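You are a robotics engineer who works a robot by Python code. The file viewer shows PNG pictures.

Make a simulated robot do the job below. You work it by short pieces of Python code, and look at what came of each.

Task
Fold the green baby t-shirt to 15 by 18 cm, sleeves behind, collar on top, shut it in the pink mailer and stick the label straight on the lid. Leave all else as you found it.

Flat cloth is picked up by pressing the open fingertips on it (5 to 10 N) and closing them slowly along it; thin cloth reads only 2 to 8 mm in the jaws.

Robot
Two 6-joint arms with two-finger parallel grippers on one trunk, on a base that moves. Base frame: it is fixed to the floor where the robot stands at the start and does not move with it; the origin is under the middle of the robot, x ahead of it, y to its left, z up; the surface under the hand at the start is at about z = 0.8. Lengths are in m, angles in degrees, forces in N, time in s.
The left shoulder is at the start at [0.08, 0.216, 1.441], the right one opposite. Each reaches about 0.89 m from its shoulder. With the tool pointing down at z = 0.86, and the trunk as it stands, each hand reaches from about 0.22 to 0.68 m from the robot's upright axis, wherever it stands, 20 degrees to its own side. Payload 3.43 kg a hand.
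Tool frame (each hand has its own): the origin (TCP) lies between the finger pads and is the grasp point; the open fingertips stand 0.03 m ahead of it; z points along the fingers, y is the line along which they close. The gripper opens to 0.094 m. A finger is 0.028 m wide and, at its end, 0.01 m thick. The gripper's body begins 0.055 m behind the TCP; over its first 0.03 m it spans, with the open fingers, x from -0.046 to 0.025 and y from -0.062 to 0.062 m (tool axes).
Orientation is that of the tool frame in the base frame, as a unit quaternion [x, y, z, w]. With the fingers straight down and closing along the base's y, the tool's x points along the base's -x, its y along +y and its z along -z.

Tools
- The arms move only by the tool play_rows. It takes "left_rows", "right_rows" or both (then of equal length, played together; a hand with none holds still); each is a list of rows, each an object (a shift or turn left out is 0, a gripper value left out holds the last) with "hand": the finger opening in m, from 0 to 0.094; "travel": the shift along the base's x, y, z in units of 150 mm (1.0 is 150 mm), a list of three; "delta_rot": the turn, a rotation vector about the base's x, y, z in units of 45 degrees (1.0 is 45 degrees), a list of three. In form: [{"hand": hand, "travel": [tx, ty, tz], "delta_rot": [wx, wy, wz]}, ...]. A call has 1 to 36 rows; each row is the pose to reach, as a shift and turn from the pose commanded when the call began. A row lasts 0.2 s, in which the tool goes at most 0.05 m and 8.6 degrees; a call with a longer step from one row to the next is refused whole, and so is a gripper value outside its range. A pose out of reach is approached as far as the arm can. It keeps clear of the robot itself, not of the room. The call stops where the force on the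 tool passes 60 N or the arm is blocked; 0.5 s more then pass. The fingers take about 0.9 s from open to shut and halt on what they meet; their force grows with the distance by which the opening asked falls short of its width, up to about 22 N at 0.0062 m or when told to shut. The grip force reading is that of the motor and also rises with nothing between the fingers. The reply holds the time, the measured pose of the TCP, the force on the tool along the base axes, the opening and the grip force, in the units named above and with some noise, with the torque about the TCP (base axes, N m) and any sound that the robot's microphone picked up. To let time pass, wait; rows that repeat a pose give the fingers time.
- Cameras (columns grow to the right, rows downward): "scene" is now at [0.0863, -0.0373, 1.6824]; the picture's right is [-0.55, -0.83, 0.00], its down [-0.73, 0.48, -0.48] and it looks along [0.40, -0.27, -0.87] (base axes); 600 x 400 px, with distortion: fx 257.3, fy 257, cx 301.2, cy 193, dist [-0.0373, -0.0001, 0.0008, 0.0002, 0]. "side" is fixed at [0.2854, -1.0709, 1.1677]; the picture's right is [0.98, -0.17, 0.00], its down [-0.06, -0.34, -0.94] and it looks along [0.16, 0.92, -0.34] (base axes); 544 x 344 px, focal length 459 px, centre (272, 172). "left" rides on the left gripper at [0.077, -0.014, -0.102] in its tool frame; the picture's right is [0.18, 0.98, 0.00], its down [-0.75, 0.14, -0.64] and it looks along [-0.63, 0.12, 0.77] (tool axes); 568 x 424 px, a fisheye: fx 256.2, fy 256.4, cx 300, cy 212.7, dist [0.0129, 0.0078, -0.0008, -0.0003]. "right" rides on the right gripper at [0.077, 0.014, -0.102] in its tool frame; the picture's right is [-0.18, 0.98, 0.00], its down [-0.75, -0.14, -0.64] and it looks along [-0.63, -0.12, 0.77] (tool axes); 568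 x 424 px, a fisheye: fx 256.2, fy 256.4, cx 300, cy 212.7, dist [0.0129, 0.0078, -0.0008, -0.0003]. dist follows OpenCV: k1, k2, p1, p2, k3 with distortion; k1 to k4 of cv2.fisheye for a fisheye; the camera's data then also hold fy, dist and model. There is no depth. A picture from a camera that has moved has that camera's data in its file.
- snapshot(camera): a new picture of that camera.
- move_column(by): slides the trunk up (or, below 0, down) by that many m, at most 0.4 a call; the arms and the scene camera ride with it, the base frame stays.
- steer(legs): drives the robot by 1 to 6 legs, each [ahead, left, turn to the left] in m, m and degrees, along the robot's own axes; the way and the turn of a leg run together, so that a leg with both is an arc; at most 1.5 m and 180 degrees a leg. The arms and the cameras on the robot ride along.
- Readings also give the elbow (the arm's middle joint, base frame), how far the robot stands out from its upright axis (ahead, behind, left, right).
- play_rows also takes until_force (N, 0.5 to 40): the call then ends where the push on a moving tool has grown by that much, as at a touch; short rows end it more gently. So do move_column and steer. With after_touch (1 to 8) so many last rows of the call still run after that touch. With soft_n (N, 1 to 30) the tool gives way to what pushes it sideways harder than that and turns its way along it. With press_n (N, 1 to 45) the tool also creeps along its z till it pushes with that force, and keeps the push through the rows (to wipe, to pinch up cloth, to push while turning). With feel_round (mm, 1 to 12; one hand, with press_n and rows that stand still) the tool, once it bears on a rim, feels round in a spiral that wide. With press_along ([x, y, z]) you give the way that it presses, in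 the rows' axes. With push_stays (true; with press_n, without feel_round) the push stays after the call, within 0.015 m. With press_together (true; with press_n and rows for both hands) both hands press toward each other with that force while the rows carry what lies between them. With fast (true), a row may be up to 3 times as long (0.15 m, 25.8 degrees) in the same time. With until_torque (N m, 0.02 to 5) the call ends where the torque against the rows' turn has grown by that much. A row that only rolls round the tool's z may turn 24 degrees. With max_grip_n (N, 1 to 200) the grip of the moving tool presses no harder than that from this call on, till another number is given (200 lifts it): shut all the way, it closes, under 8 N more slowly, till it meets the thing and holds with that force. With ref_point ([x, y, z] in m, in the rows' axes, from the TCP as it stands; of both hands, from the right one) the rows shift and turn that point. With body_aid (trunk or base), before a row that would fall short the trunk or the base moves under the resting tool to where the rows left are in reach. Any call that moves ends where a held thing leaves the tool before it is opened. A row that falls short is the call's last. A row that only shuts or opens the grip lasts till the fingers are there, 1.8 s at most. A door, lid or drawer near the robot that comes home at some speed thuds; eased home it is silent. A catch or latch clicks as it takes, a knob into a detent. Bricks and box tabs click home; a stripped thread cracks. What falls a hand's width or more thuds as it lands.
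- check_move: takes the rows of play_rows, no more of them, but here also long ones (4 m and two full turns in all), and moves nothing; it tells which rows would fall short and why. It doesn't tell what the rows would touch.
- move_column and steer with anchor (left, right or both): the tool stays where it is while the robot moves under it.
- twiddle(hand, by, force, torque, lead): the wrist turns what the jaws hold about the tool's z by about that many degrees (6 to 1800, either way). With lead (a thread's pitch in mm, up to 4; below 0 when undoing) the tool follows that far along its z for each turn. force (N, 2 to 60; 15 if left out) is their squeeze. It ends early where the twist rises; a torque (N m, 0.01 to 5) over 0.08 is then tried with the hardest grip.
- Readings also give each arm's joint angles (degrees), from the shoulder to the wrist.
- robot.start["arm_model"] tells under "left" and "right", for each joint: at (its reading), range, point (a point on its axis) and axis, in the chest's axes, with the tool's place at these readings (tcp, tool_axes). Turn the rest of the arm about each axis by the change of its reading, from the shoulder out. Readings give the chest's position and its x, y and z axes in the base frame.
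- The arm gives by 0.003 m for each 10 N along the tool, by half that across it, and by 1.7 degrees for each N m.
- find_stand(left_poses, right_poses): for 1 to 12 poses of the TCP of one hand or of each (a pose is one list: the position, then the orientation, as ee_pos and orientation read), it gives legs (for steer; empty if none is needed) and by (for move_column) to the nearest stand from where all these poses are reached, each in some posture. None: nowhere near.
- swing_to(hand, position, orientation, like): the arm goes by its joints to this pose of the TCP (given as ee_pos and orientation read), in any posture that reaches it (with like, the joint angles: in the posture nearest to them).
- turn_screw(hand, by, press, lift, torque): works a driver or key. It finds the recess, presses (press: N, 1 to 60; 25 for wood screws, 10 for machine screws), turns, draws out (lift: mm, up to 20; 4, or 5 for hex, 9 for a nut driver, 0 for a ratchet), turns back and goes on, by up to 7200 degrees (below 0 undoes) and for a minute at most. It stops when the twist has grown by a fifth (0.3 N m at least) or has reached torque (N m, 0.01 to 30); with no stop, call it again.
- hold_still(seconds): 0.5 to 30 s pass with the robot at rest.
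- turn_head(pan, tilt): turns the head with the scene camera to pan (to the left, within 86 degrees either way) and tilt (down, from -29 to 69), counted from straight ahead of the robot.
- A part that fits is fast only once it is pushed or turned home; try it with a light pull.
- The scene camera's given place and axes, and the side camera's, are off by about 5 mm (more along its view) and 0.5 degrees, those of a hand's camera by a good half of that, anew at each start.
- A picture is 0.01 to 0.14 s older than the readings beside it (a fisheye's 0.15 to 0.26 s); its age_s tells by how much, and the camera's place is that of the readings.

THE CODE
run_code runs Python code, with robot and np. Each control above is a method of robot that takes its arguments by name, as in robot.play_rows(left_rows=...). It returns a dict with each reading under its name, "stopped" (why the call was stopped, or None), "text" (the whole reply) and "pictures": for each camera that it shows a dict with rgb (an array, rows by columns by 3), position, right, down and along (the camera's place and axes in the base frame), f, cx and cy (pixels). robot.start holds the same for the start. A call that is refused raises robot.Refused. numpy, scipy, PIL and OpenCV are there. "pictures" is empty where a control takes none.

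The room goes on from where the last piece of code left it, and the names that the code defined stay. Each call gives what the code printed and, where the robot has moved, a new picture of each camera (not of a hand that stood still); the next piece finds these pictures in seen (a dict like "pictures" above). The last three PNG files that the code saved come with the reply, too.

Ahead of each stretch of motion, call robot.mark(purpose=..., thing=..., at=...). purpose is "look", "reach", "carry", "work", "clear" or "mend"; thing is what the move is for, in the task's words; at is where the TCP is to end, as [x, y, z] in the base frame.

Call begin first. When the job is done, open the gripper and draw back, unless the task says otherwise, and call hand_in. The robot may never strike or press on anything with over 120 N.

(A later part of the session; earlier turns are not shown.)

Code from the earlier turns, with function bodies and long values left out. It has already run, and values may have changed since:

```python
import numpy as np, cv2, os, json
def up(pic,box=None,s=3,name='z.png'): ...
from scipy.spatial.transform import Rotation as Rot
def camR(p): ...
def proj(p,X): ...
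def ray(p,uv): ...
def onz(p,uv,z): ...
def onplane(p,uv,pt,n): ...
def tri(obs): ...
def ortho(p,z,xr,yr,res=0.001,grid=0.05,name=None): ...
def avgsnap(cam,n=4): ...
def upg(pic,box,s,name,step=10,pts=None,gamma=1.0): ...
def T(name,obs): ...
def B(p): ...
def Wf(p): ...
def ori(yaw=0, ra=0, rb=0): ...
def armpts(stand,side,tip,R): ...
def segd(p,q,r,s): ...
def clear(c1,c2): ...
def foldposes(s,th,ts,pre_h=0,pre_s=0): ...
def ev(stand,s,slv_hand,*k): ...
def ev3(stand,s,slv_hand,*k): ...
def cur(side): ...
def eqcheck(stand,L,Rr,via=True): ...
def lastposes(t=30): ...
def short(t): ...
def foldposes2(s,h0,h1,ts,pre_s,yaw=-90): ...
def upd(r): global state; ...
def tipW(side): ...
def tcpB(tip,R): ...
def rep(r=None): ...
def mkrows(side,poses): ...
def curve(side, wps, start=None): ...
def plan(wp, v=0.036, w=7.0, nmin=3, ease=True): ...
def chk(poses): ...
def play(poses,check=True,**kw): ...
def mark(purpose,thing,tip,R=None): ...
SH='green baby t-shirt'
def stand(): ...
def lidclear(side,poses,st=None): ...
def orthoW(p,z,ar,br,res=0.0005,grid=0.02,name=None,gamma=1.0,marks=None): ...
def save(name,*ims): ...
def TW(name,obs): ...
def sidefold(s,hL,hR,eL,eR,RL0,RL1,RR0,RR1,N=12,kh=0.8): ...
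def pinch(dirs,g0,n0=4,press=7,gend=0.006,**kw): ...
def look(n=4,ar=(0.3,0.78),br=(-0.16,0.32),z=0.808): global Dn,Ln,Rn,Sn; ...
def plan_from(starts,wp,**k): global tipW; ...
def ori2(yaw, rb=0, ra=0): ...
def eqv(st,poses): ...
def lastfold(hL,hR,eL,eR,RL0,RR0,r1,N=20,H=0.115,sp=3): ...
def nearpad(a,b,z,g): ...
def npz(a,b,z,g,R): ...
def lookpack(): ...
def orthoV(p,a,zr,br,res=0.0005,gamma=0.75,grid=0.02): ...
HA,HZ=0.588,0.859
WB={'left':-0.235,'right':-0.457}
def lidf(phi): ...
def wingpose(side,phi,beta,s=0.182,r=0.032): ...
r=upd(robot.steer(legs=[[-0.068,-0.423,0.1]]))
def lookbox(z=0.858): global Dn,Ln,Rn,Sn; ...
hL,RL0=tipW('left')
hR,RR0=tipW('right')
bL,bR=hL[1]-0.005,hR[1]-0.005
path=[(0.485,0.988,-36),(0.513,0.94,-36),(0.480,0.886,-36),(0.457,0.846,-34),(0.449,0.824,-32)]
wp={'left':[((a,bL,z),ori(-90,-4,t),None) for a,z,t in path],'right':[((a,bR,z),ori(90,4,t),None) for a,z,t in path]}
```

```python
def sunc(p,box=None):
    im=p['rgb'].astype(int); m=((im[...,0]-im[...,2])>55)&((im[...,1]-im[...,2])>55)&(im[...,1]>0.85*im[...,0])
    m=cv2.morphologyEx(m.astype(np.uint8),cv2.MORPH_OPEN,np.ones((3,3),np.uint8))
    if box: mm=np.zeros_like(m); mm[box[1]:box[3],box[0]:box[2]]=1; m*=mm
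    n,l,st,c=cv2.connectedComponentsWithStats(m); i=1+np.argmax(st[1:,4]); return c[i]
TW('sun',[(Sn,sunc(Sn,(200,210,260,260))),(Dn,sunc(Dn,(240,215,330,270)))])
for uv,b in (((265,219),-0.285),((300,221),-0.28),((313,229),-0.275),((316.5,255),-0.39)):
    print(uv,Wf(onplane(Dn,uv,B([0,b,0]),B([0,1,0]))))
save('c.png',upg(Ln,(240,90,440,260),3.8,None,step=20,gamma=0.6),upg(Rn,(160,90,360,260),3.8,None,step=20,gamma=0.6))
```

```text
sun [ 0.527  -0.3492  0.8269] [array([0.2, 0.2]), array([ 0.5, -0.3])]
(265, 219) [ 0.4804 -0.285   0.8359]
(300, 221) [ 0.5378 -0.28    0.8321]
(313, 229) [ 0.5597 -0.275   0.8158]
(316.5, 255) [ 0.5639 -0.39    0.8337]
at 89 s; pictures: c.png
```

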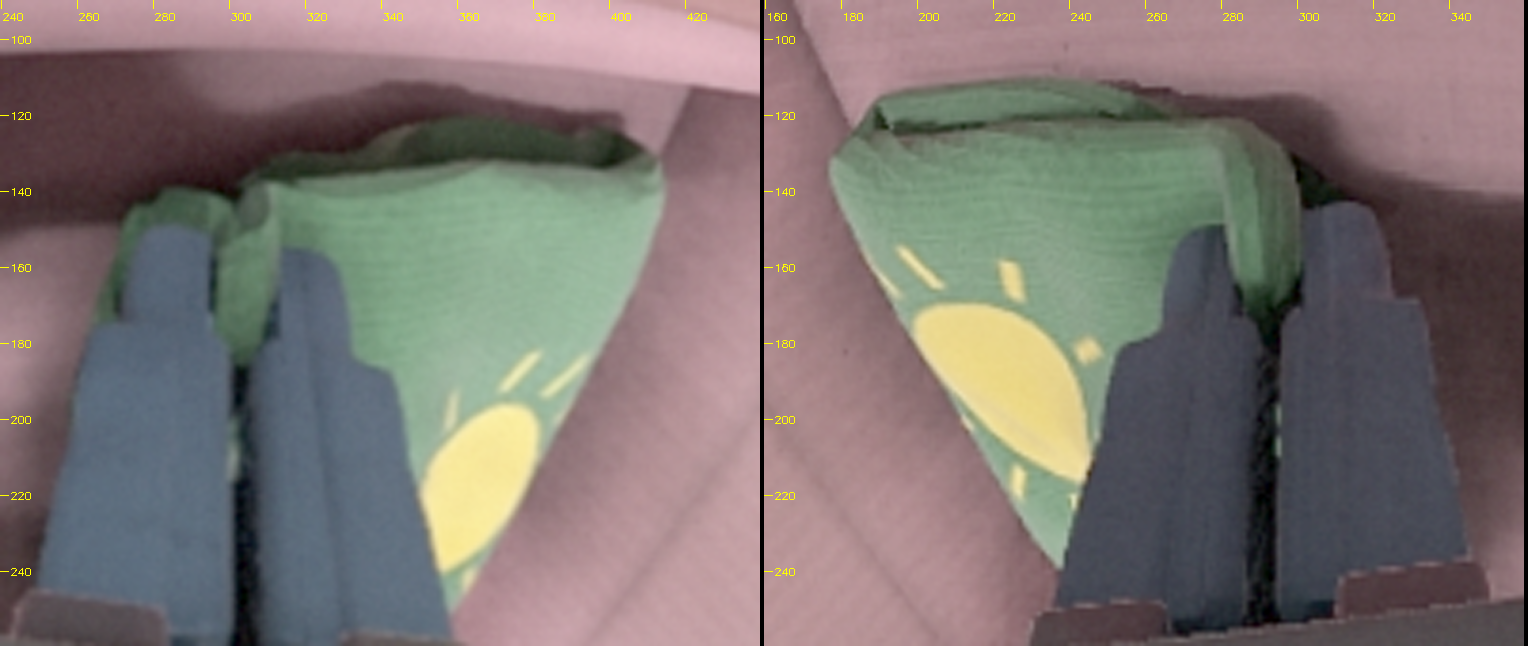

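```python
hL,RL0=tipW('left'); hR,RR0=tipW('right'); bL,bR=hL[1],hR[1]
seq=[(0.445,0.824,None),(0.442,0.824,None),(0.442,0.824,0.016),(0.442,0.824,0.028),(0.437,0.829,0.028),(0.430,0.837,0.028),(0.423,0.847,0.028),(0.417,0.861,0.028)]
p1={'left':[(np.array([a,bL,z]),RL0,g) for a,z,g in seq],'right':[(np.array([a,bR,z]),RR0,g) for a,z,g in seq]}
ps=plan_from(p1,{'left':[((0.415,bL+0.008,0.895),ori(-90,-4,-30),0.028),((0.435,bL+0.045,0.935),ori(-90,-4,-22),0.024)],
                 'right':[((0.415,bR-0.008,0.895),ori(90,4,-30),0.028),((0.435,bR-0.045,0.935),ori(90,4,-22),0.024)]},v=0.025)
mark('clear',SH,(0.435,bR-0.045,0.935),ori(90,4,-22))
play(ps)
lookbox(0.82); upg(Dn,(150,130,350,310),5,'b.png',step=10,gamma=0.8)
```

```text
stopped: None | clock 92.9 | ["left joints allow a turn about the tool's z of: [100.0, -240.0]", "right joints allow a turn about the tool's z of: [230.0, -100.0]"]
  left tip [ 0.4352 -0.2459  0.9345] z [ 0.37 -0.06 -0.93] gap 0.0248 gripF 0.1 F [-2.3  0.1 -1.4]
  right tip [ 0.4354 -0.434   0.9342] z [ 0.37  0.07 -0.93] gap 0.0248 gripF 0.0 F [ 1.  -0.7 -1.2]
at 93 s; pictures: scene, right, left, side, a.png, b.png
```

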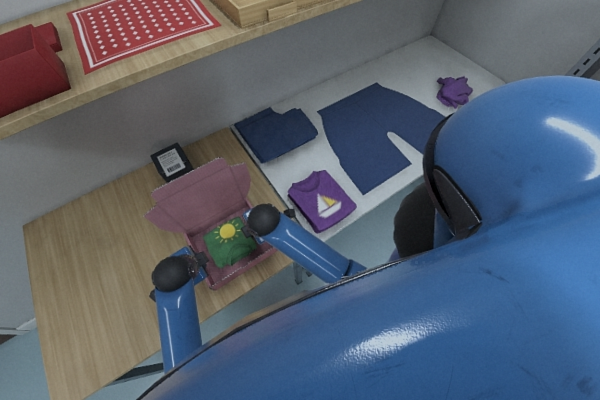

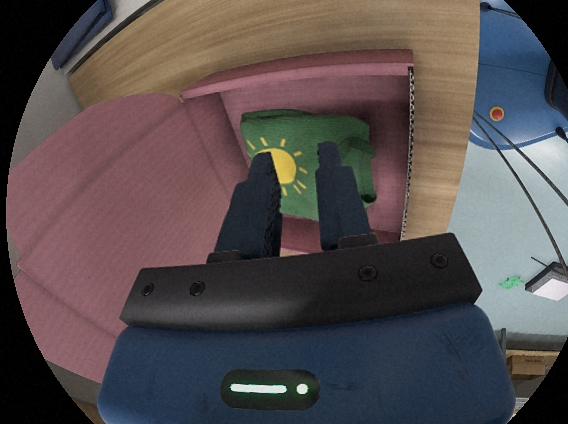

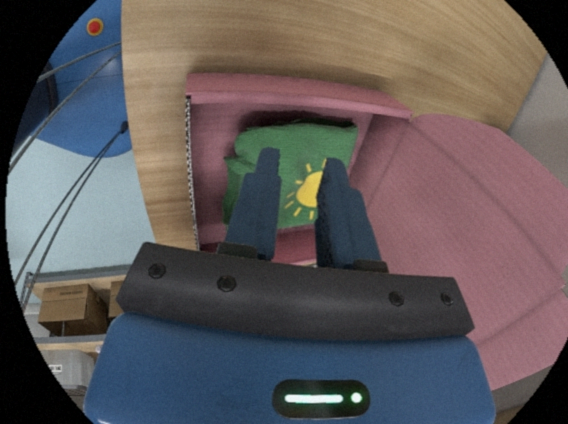

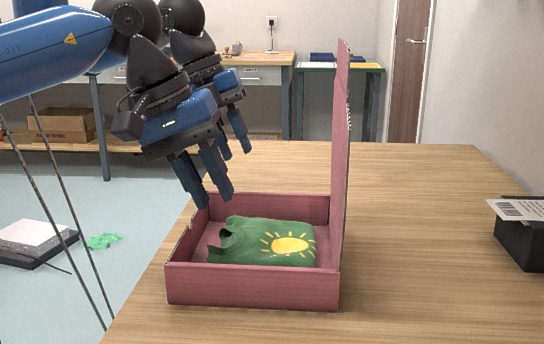

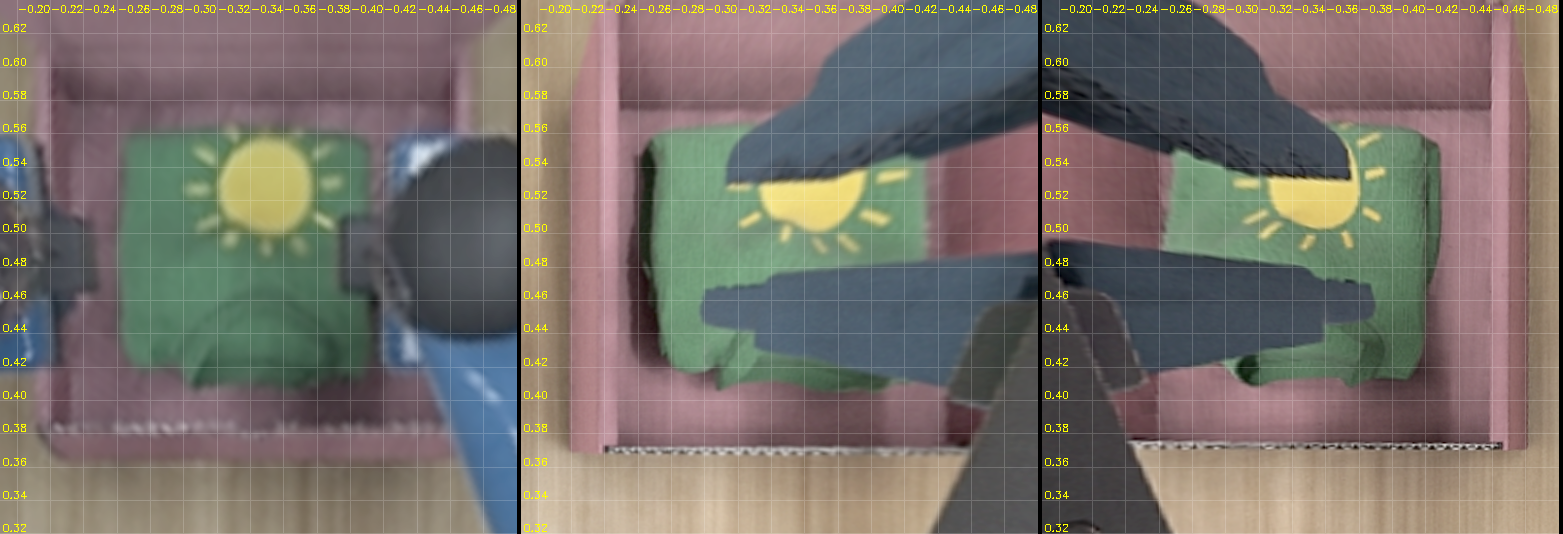

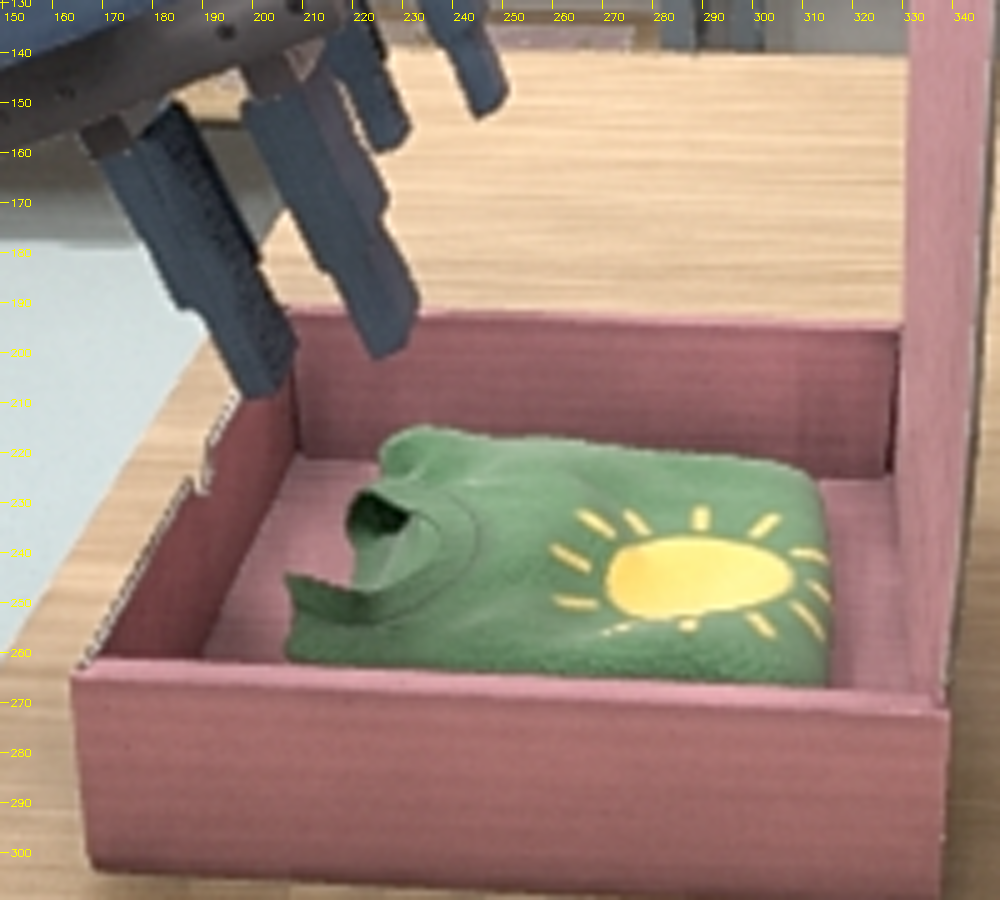

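```python
Ln=avgsnap('left',10); Rn=avgsnap('right',10); Sn=avgsnap('scene',14); Dn=avgsnap('side',10)
save('a.png',upg(Ln,(205,105,375,250),5,None,step=20,gamma=0.55),upg(Rn,(230,95,400,240),5,None,step=20,gamma=0.55))
upg(Dn,(195,205,325,275),11,'b.png',step=10,gamma=0.7)
upg(Sn,(195,210,265,280),14,'c.png',step=10,gamma=0.6)
TW('hpsR',[(Rn,(367,143)),(Dn,(206.5,244))])
TW('hpsL',[(Ln,(225,157)),(Dn,(222,227.5))])
```

```text
hpsR [ 0.41   -0.4075  0.8536] [array([-0.6,  0.4]), array([-0.4,  0.2])]
hpsL [ 0.4093 -0.3031  0.8263] [array([ 2.4, -0.6]), array([-1.6,  0.1])]
at 93 s; pictures: a.png, b.png, c.png
```

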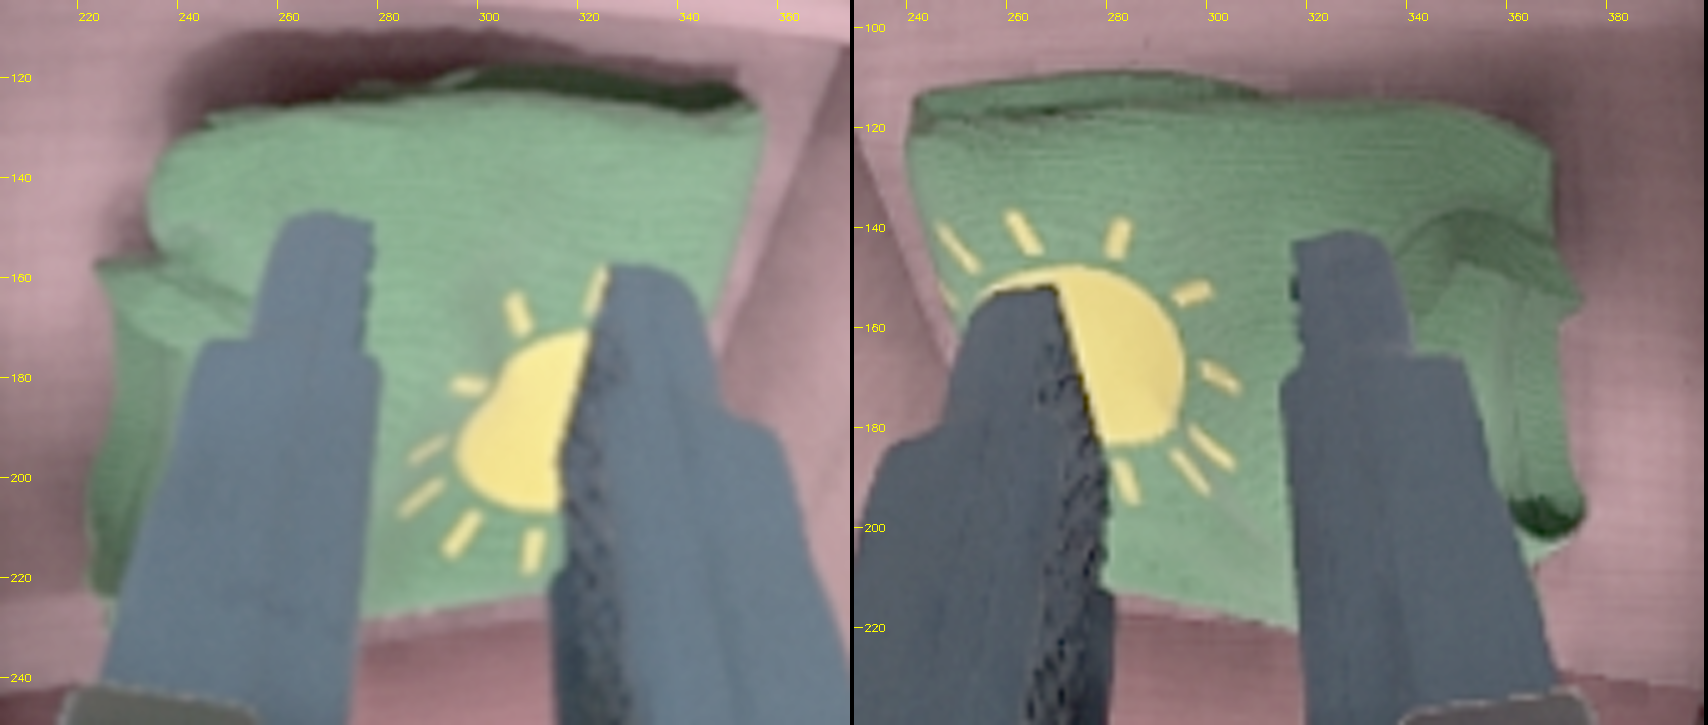

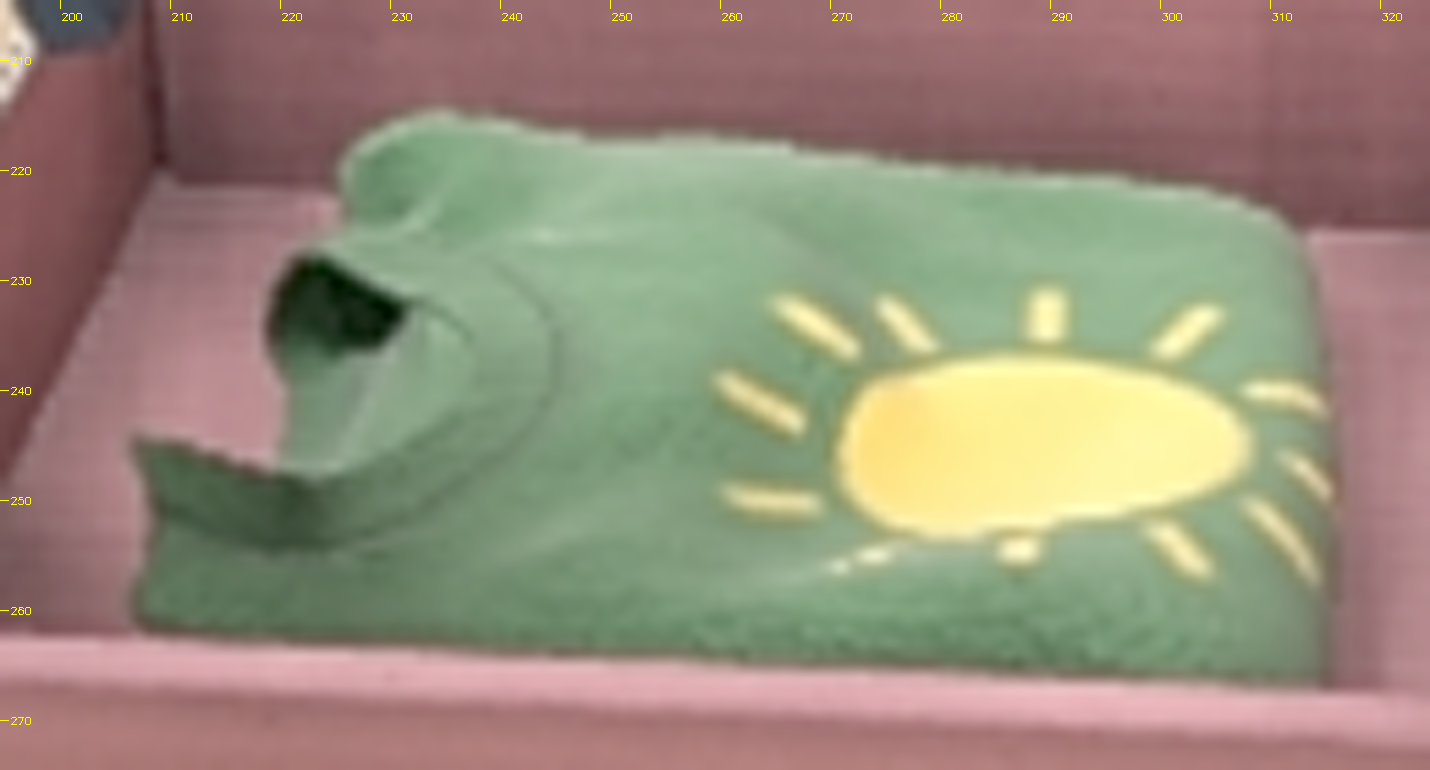

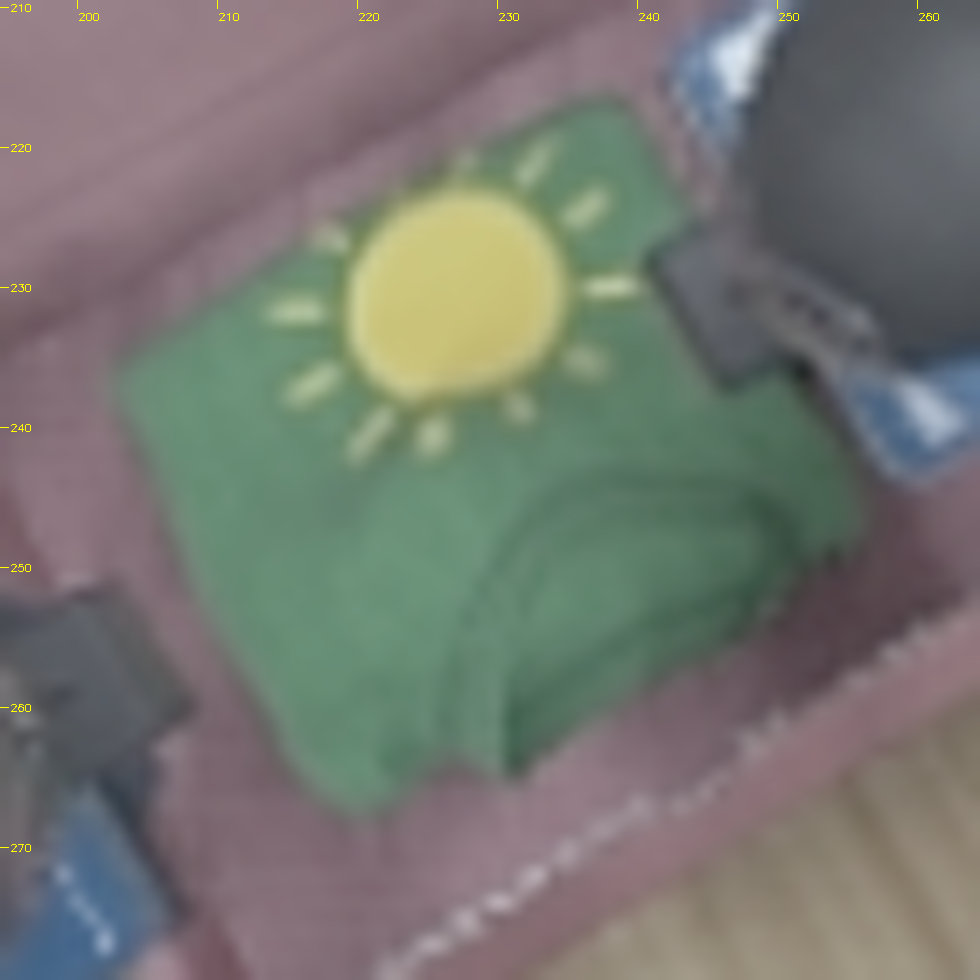

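```python
RLv=ori(-90,-4,-8); RRv=ori(90,4,-8); bL,bR=-0.296,-0.394
mark('mend',SH,(0.521,bR,0.817),RRv)
wp={'left':[((0.492,bL+0.008,0.865),ori(-90,-4,-12),0.004),((0.50,bL,0.835),RLv,0.0),((0.50,bL,0.818),RLv,0.0)],
    'right':[((0.492,bR-0.008,0.865),ori(90,4,-12),0.004),((0.50,bR,0.835),RRv,0.0),((0.50,bR,0.818),RRv,0.0)]}
play(plan(wp,v=0.022))
lookbox(0.82); upg(Dn,(150,130,350,310),5,'b.png',step=10,gamma=0.8)
```

```text
stopped: None | clock 95.2 | ["left joints allow a turn about the tool's z of: [100.0, -150.0]", "right joints allow a turn about the tool's z of: [240.0, -100.0]"]
  left tip [ 0.5003 -0.2962  0.8186] z [ 0.14 -0.07 -0.99] gap 0.0 gripF 17.4 F [-1.5  0.6  2.6]
  right tip [ 0.4997 -0.3943  0.8183] z [ 0.14  0.06 -0.99] gap 0.0 gripF 17.4 F [ 0.4 -1.   1. ]
at 95 s; pictures: scene, right, left, side, a.png, b.png
```

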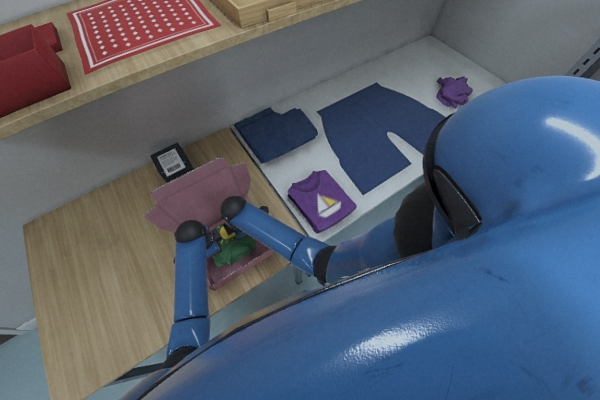

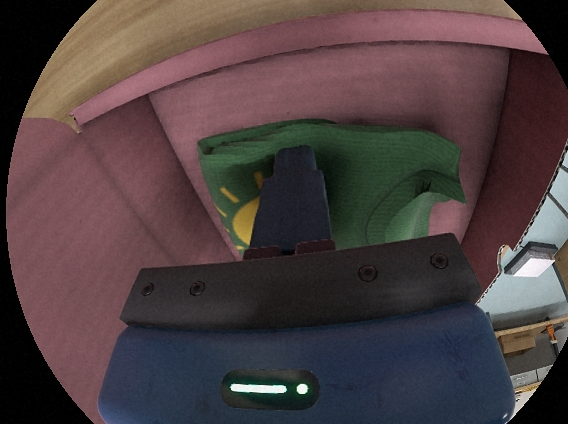

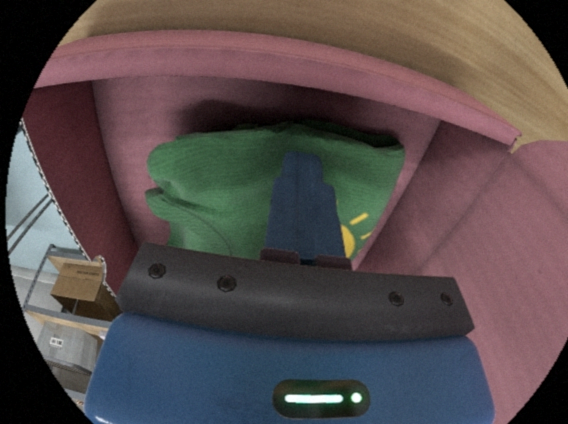

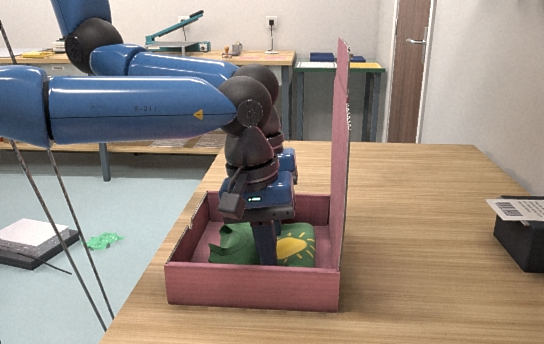

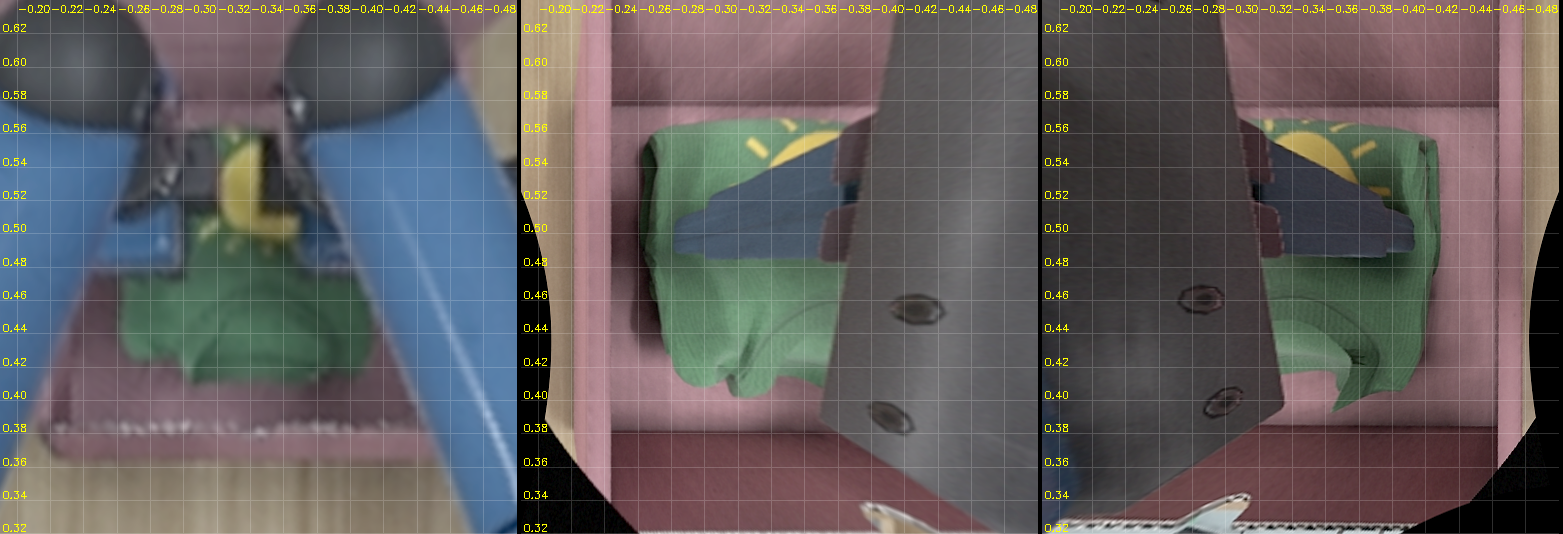

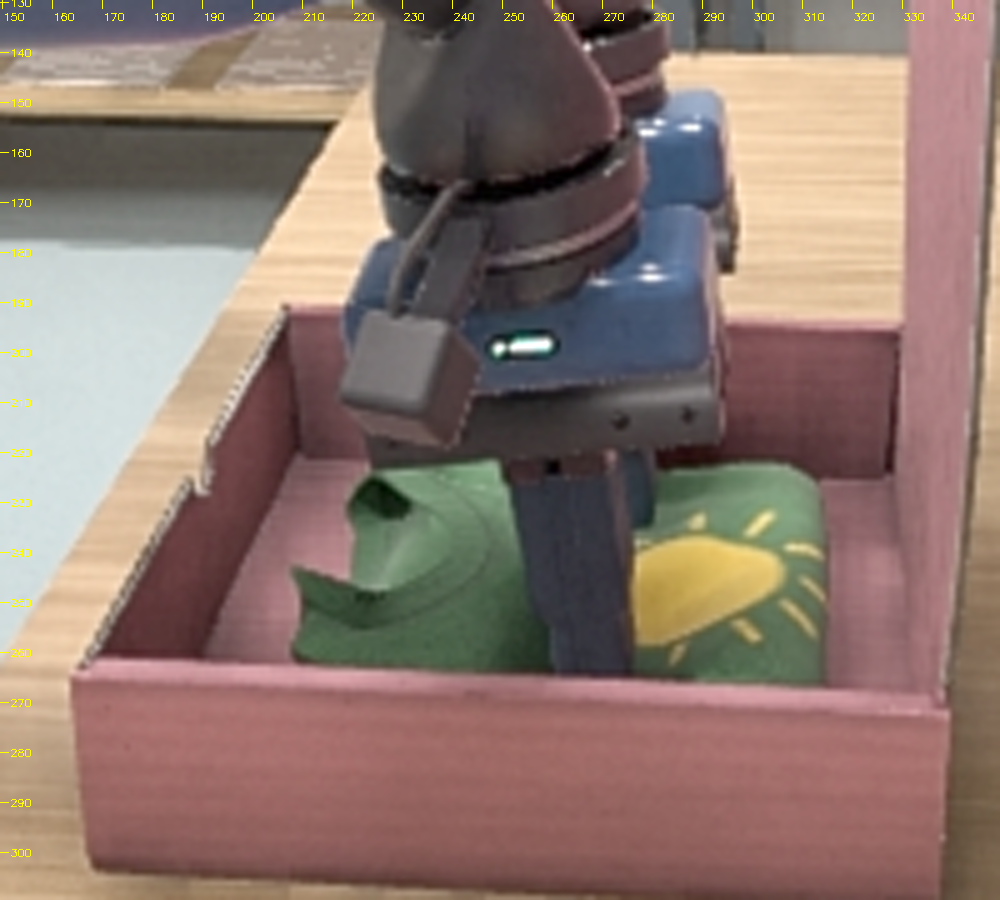

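```python
seq=[(0.500,0.8155),(0.505,0.815),(0.511,0.815),(0.517,0.815),(0.522,0.815),(0.522,0.822),(0.519,0.838)]
p1={'left':[(np.array([a,bL,z]),RLv,None) for a,z in seq],'right':[(np.array([a,bR,z]),RRv,None) for a,z in seq]}
ps=plan_from(p1,{'left':[((0.49,bL,0.865),RLv,0.02),((0.44,bL,0.875),RLv,0.04)],'right':[((0.49,bR,0.865),RRv,0.02),((0.44,bR,0.875),RRv,0.04)]},v=0.025)
play(ps)
lookbox(0.825); upg(Dn,(150,130,350,310),5,'b.png',step=10,gamma=0.8)
save('c.png',upg(Ln,(210,90,410,260),3.8,None,step=20,gamma=0.55),upg(Rn,(190,90,390,260),3.8,None,step=20,gamma=0.55))
```

```text
stopped: None | clock 98.0 | ["left joints allow a turn about the tool's z of: [100.0, -230.0]", "right joints allow a turn about the tool's z of: [230.0, -100.0]"]
  left tip [ 0.4393 -0.2957  0.8747] z [ 0.14 -0.07 -0.99] gap 0.0399 gripF 0.1 F [ 0.2 -0.3 -0.4]
  right tip [ 0.4401 -0.3941  0.8753] z [ 0.14  0.07 -0.99] gap 0.0403 gripF 0.0 F [ 0.7  0.1 -0.5]
at 98 s; pictures: scene, right, left, side, a.png, b.png, c.png
```

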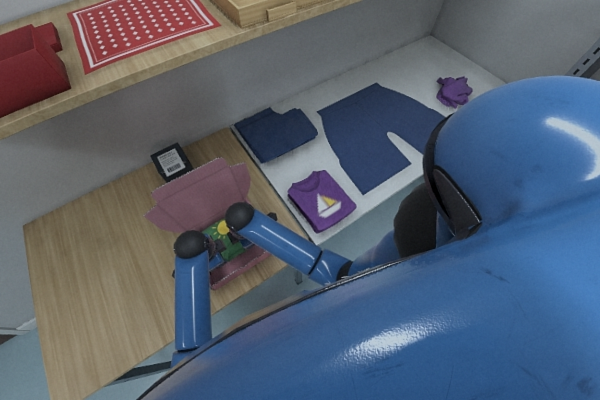

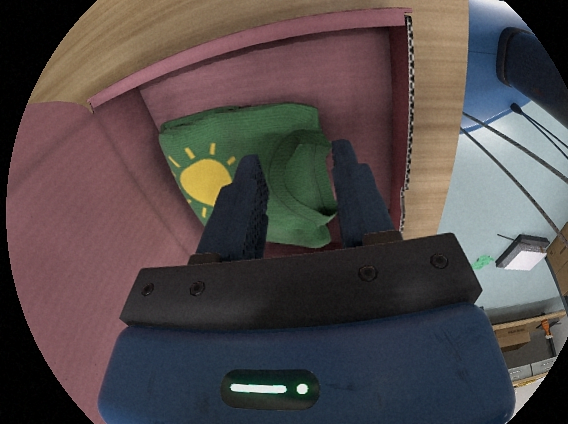

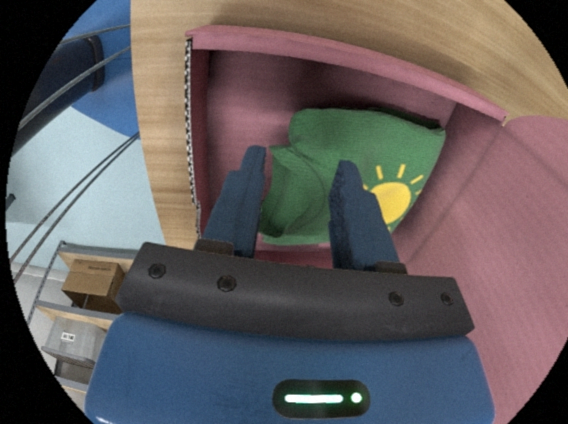

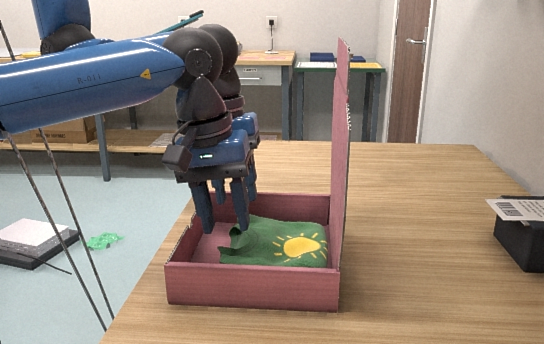

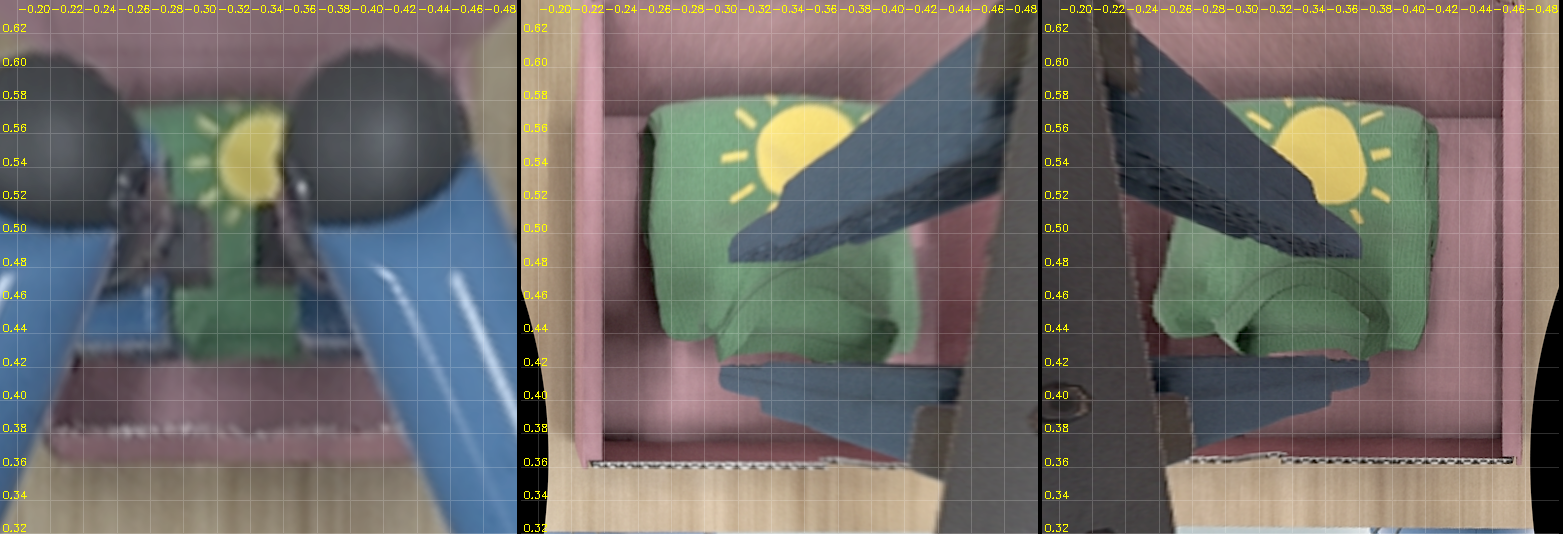

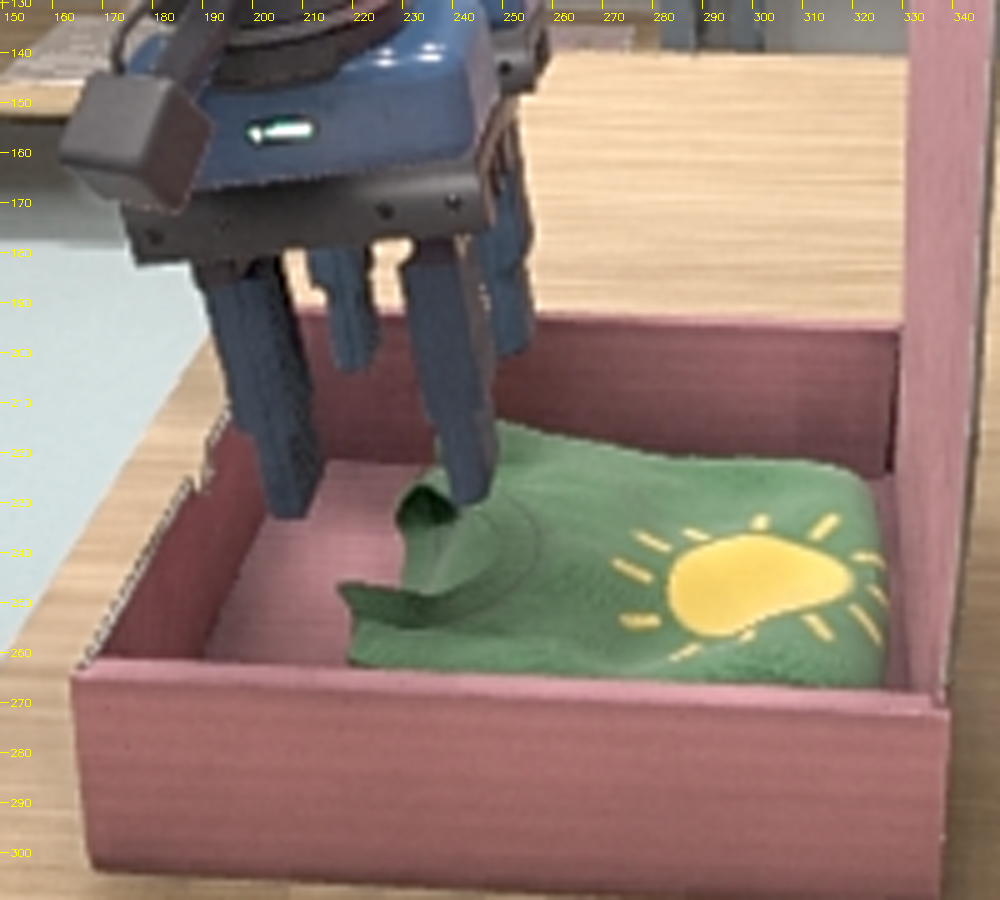

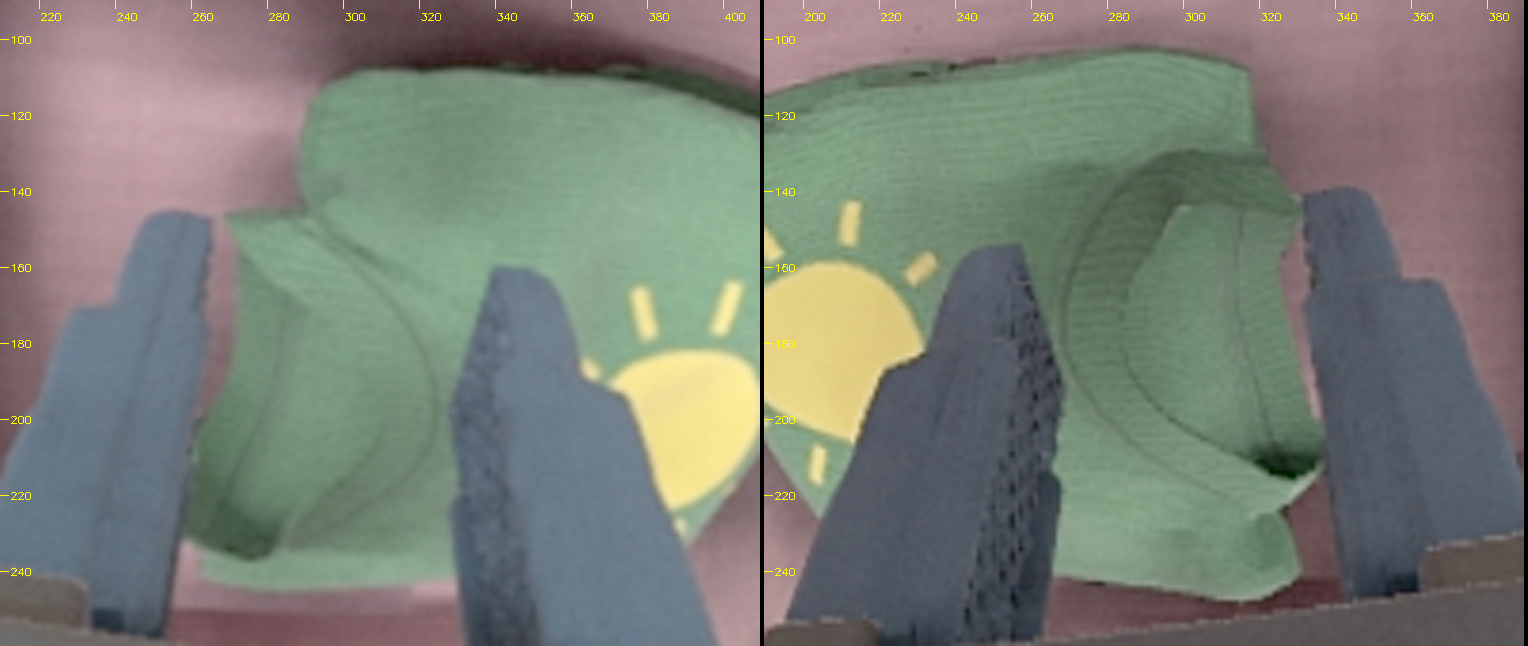

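```python
TW('hpsL',[(Ln,(269,146)),(Rn,(338,211))])
TW('hpsR',[(Rn,(332,143)),(Dn,(217,246))])
TW('neckside L',[(Ln,(289,146)),(Rn,(318,224))])
TW('neckside R',[(Rn,(321,130)),(Dn,(220,252))])
TW('corner R',[(Rn,(317,108)),(Ln,(263,240))])
TW('corner L',[(Ln,(292,118)),(Rn,(330,240))])
TW('front neck',[(Ln,(325,194)),(Rn,(268,171))])
TW('back neck',[(Ln,(270,178)),(Rn,(328,175))])
```

```text
hpsL [ 0.4249 -0.3096  0.8232] [array([1.8, 0.2]), array([ 1.5, -0.2])]
hpsR [ 0.4219 -0.3937  0.8436] [array([-0.4,  0.2]), array([-0.2,  0.1])]
neckside L [ 0.4416 -0.3034  0.8324] [array([5.5, 1.2]), array([ 4.3, -0.8])]
neckside R [ 0.4281 -0.4025  0.8393] [array([ 0., -0.]), array([ 0., -0.])]
corner R [ 0.429  -0.4153  0.8302] [array([ 0.7, -0.1]), array([0.5, 0.1])]
corner L [ 0.4362 -0.2795  0.8336] [array([1. , 0.2]), array([ 0.7, -0.1])]
front neck [ 0.4831 -0.3587  0.8183] [array([0.2, 0.1]), array([ 0.2, -0.1])]
back neck [ 0.4304 -0.3467  0.8154] [array([1.5, 0.2]), array([ 1.5, -0.2])]
at 98 s; pictures: none, as the robot has not moved
```

```python
RLm=ori(-90,-8,-14); RRm=ori(90,8,-14); bL,bR=-0.312,-0.399
y14=np.array([np.cos(np.radians(14)),0,np.sin(np.radians(14))])
farL=np.array([0.442,bL,0.8195]); cR=np.array([0.431,bR,0.824]); g0=0.031
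p1=plan({'left':[(farL-y14*g0/2+[0,0,0.022],RLm,g0),(farL-y14*g0/2,RLm,g0)],'right':[(cR+[0,0,0.022],RRm,g0),(cR,RRm,g0)]},v=0.02)
gs=[0.025,0.019,0.013,0.006,0.0,0.0,0.0]
for g in gs:
    p1['left'].append((farL-y14*max(g,0.004)/2-[0,0,0.002*(g0-max(g,0.004))/g0],RLm,g)); p1['right'].append((cR,RRm,g))
mark('mend',SH,cR,RRm)
play(p1)
lookbox(0.825); upg(Dn,(150,130,350,310),5,'b.png',step=10,gamma=0.8)
save('c.png',upg(Ln,(210,90,410,260),3.8,None,step=20,gamma=0.55),upg(Rn,(190,90,390,260),3.8,None,step=20,gamma=0.55))
```

```text
stopped: None | clock 100.7 | ["left joints allow a turn about the tool's z of: [110.0, -230.0]", "right joints allow a turn about the tool's z of: [150.0, -100.0]"]
  left tip [ 0.4407 -0.3123  0.8166] z [ 0.24 -0.14 -0.96] gap 0.0 gripF 16.7 F [-3.2 -0.2 -0.2]
  right tip [ 0.4317 -0.3987  0.8231] z [ 0.24  0.14 -0.96] gap 0.0024 gripF 22.3 F [ 0.3 -0.2  0.4]
at 101 s; pictures: scene, right, left, side, a.png, b.png, c.png
```

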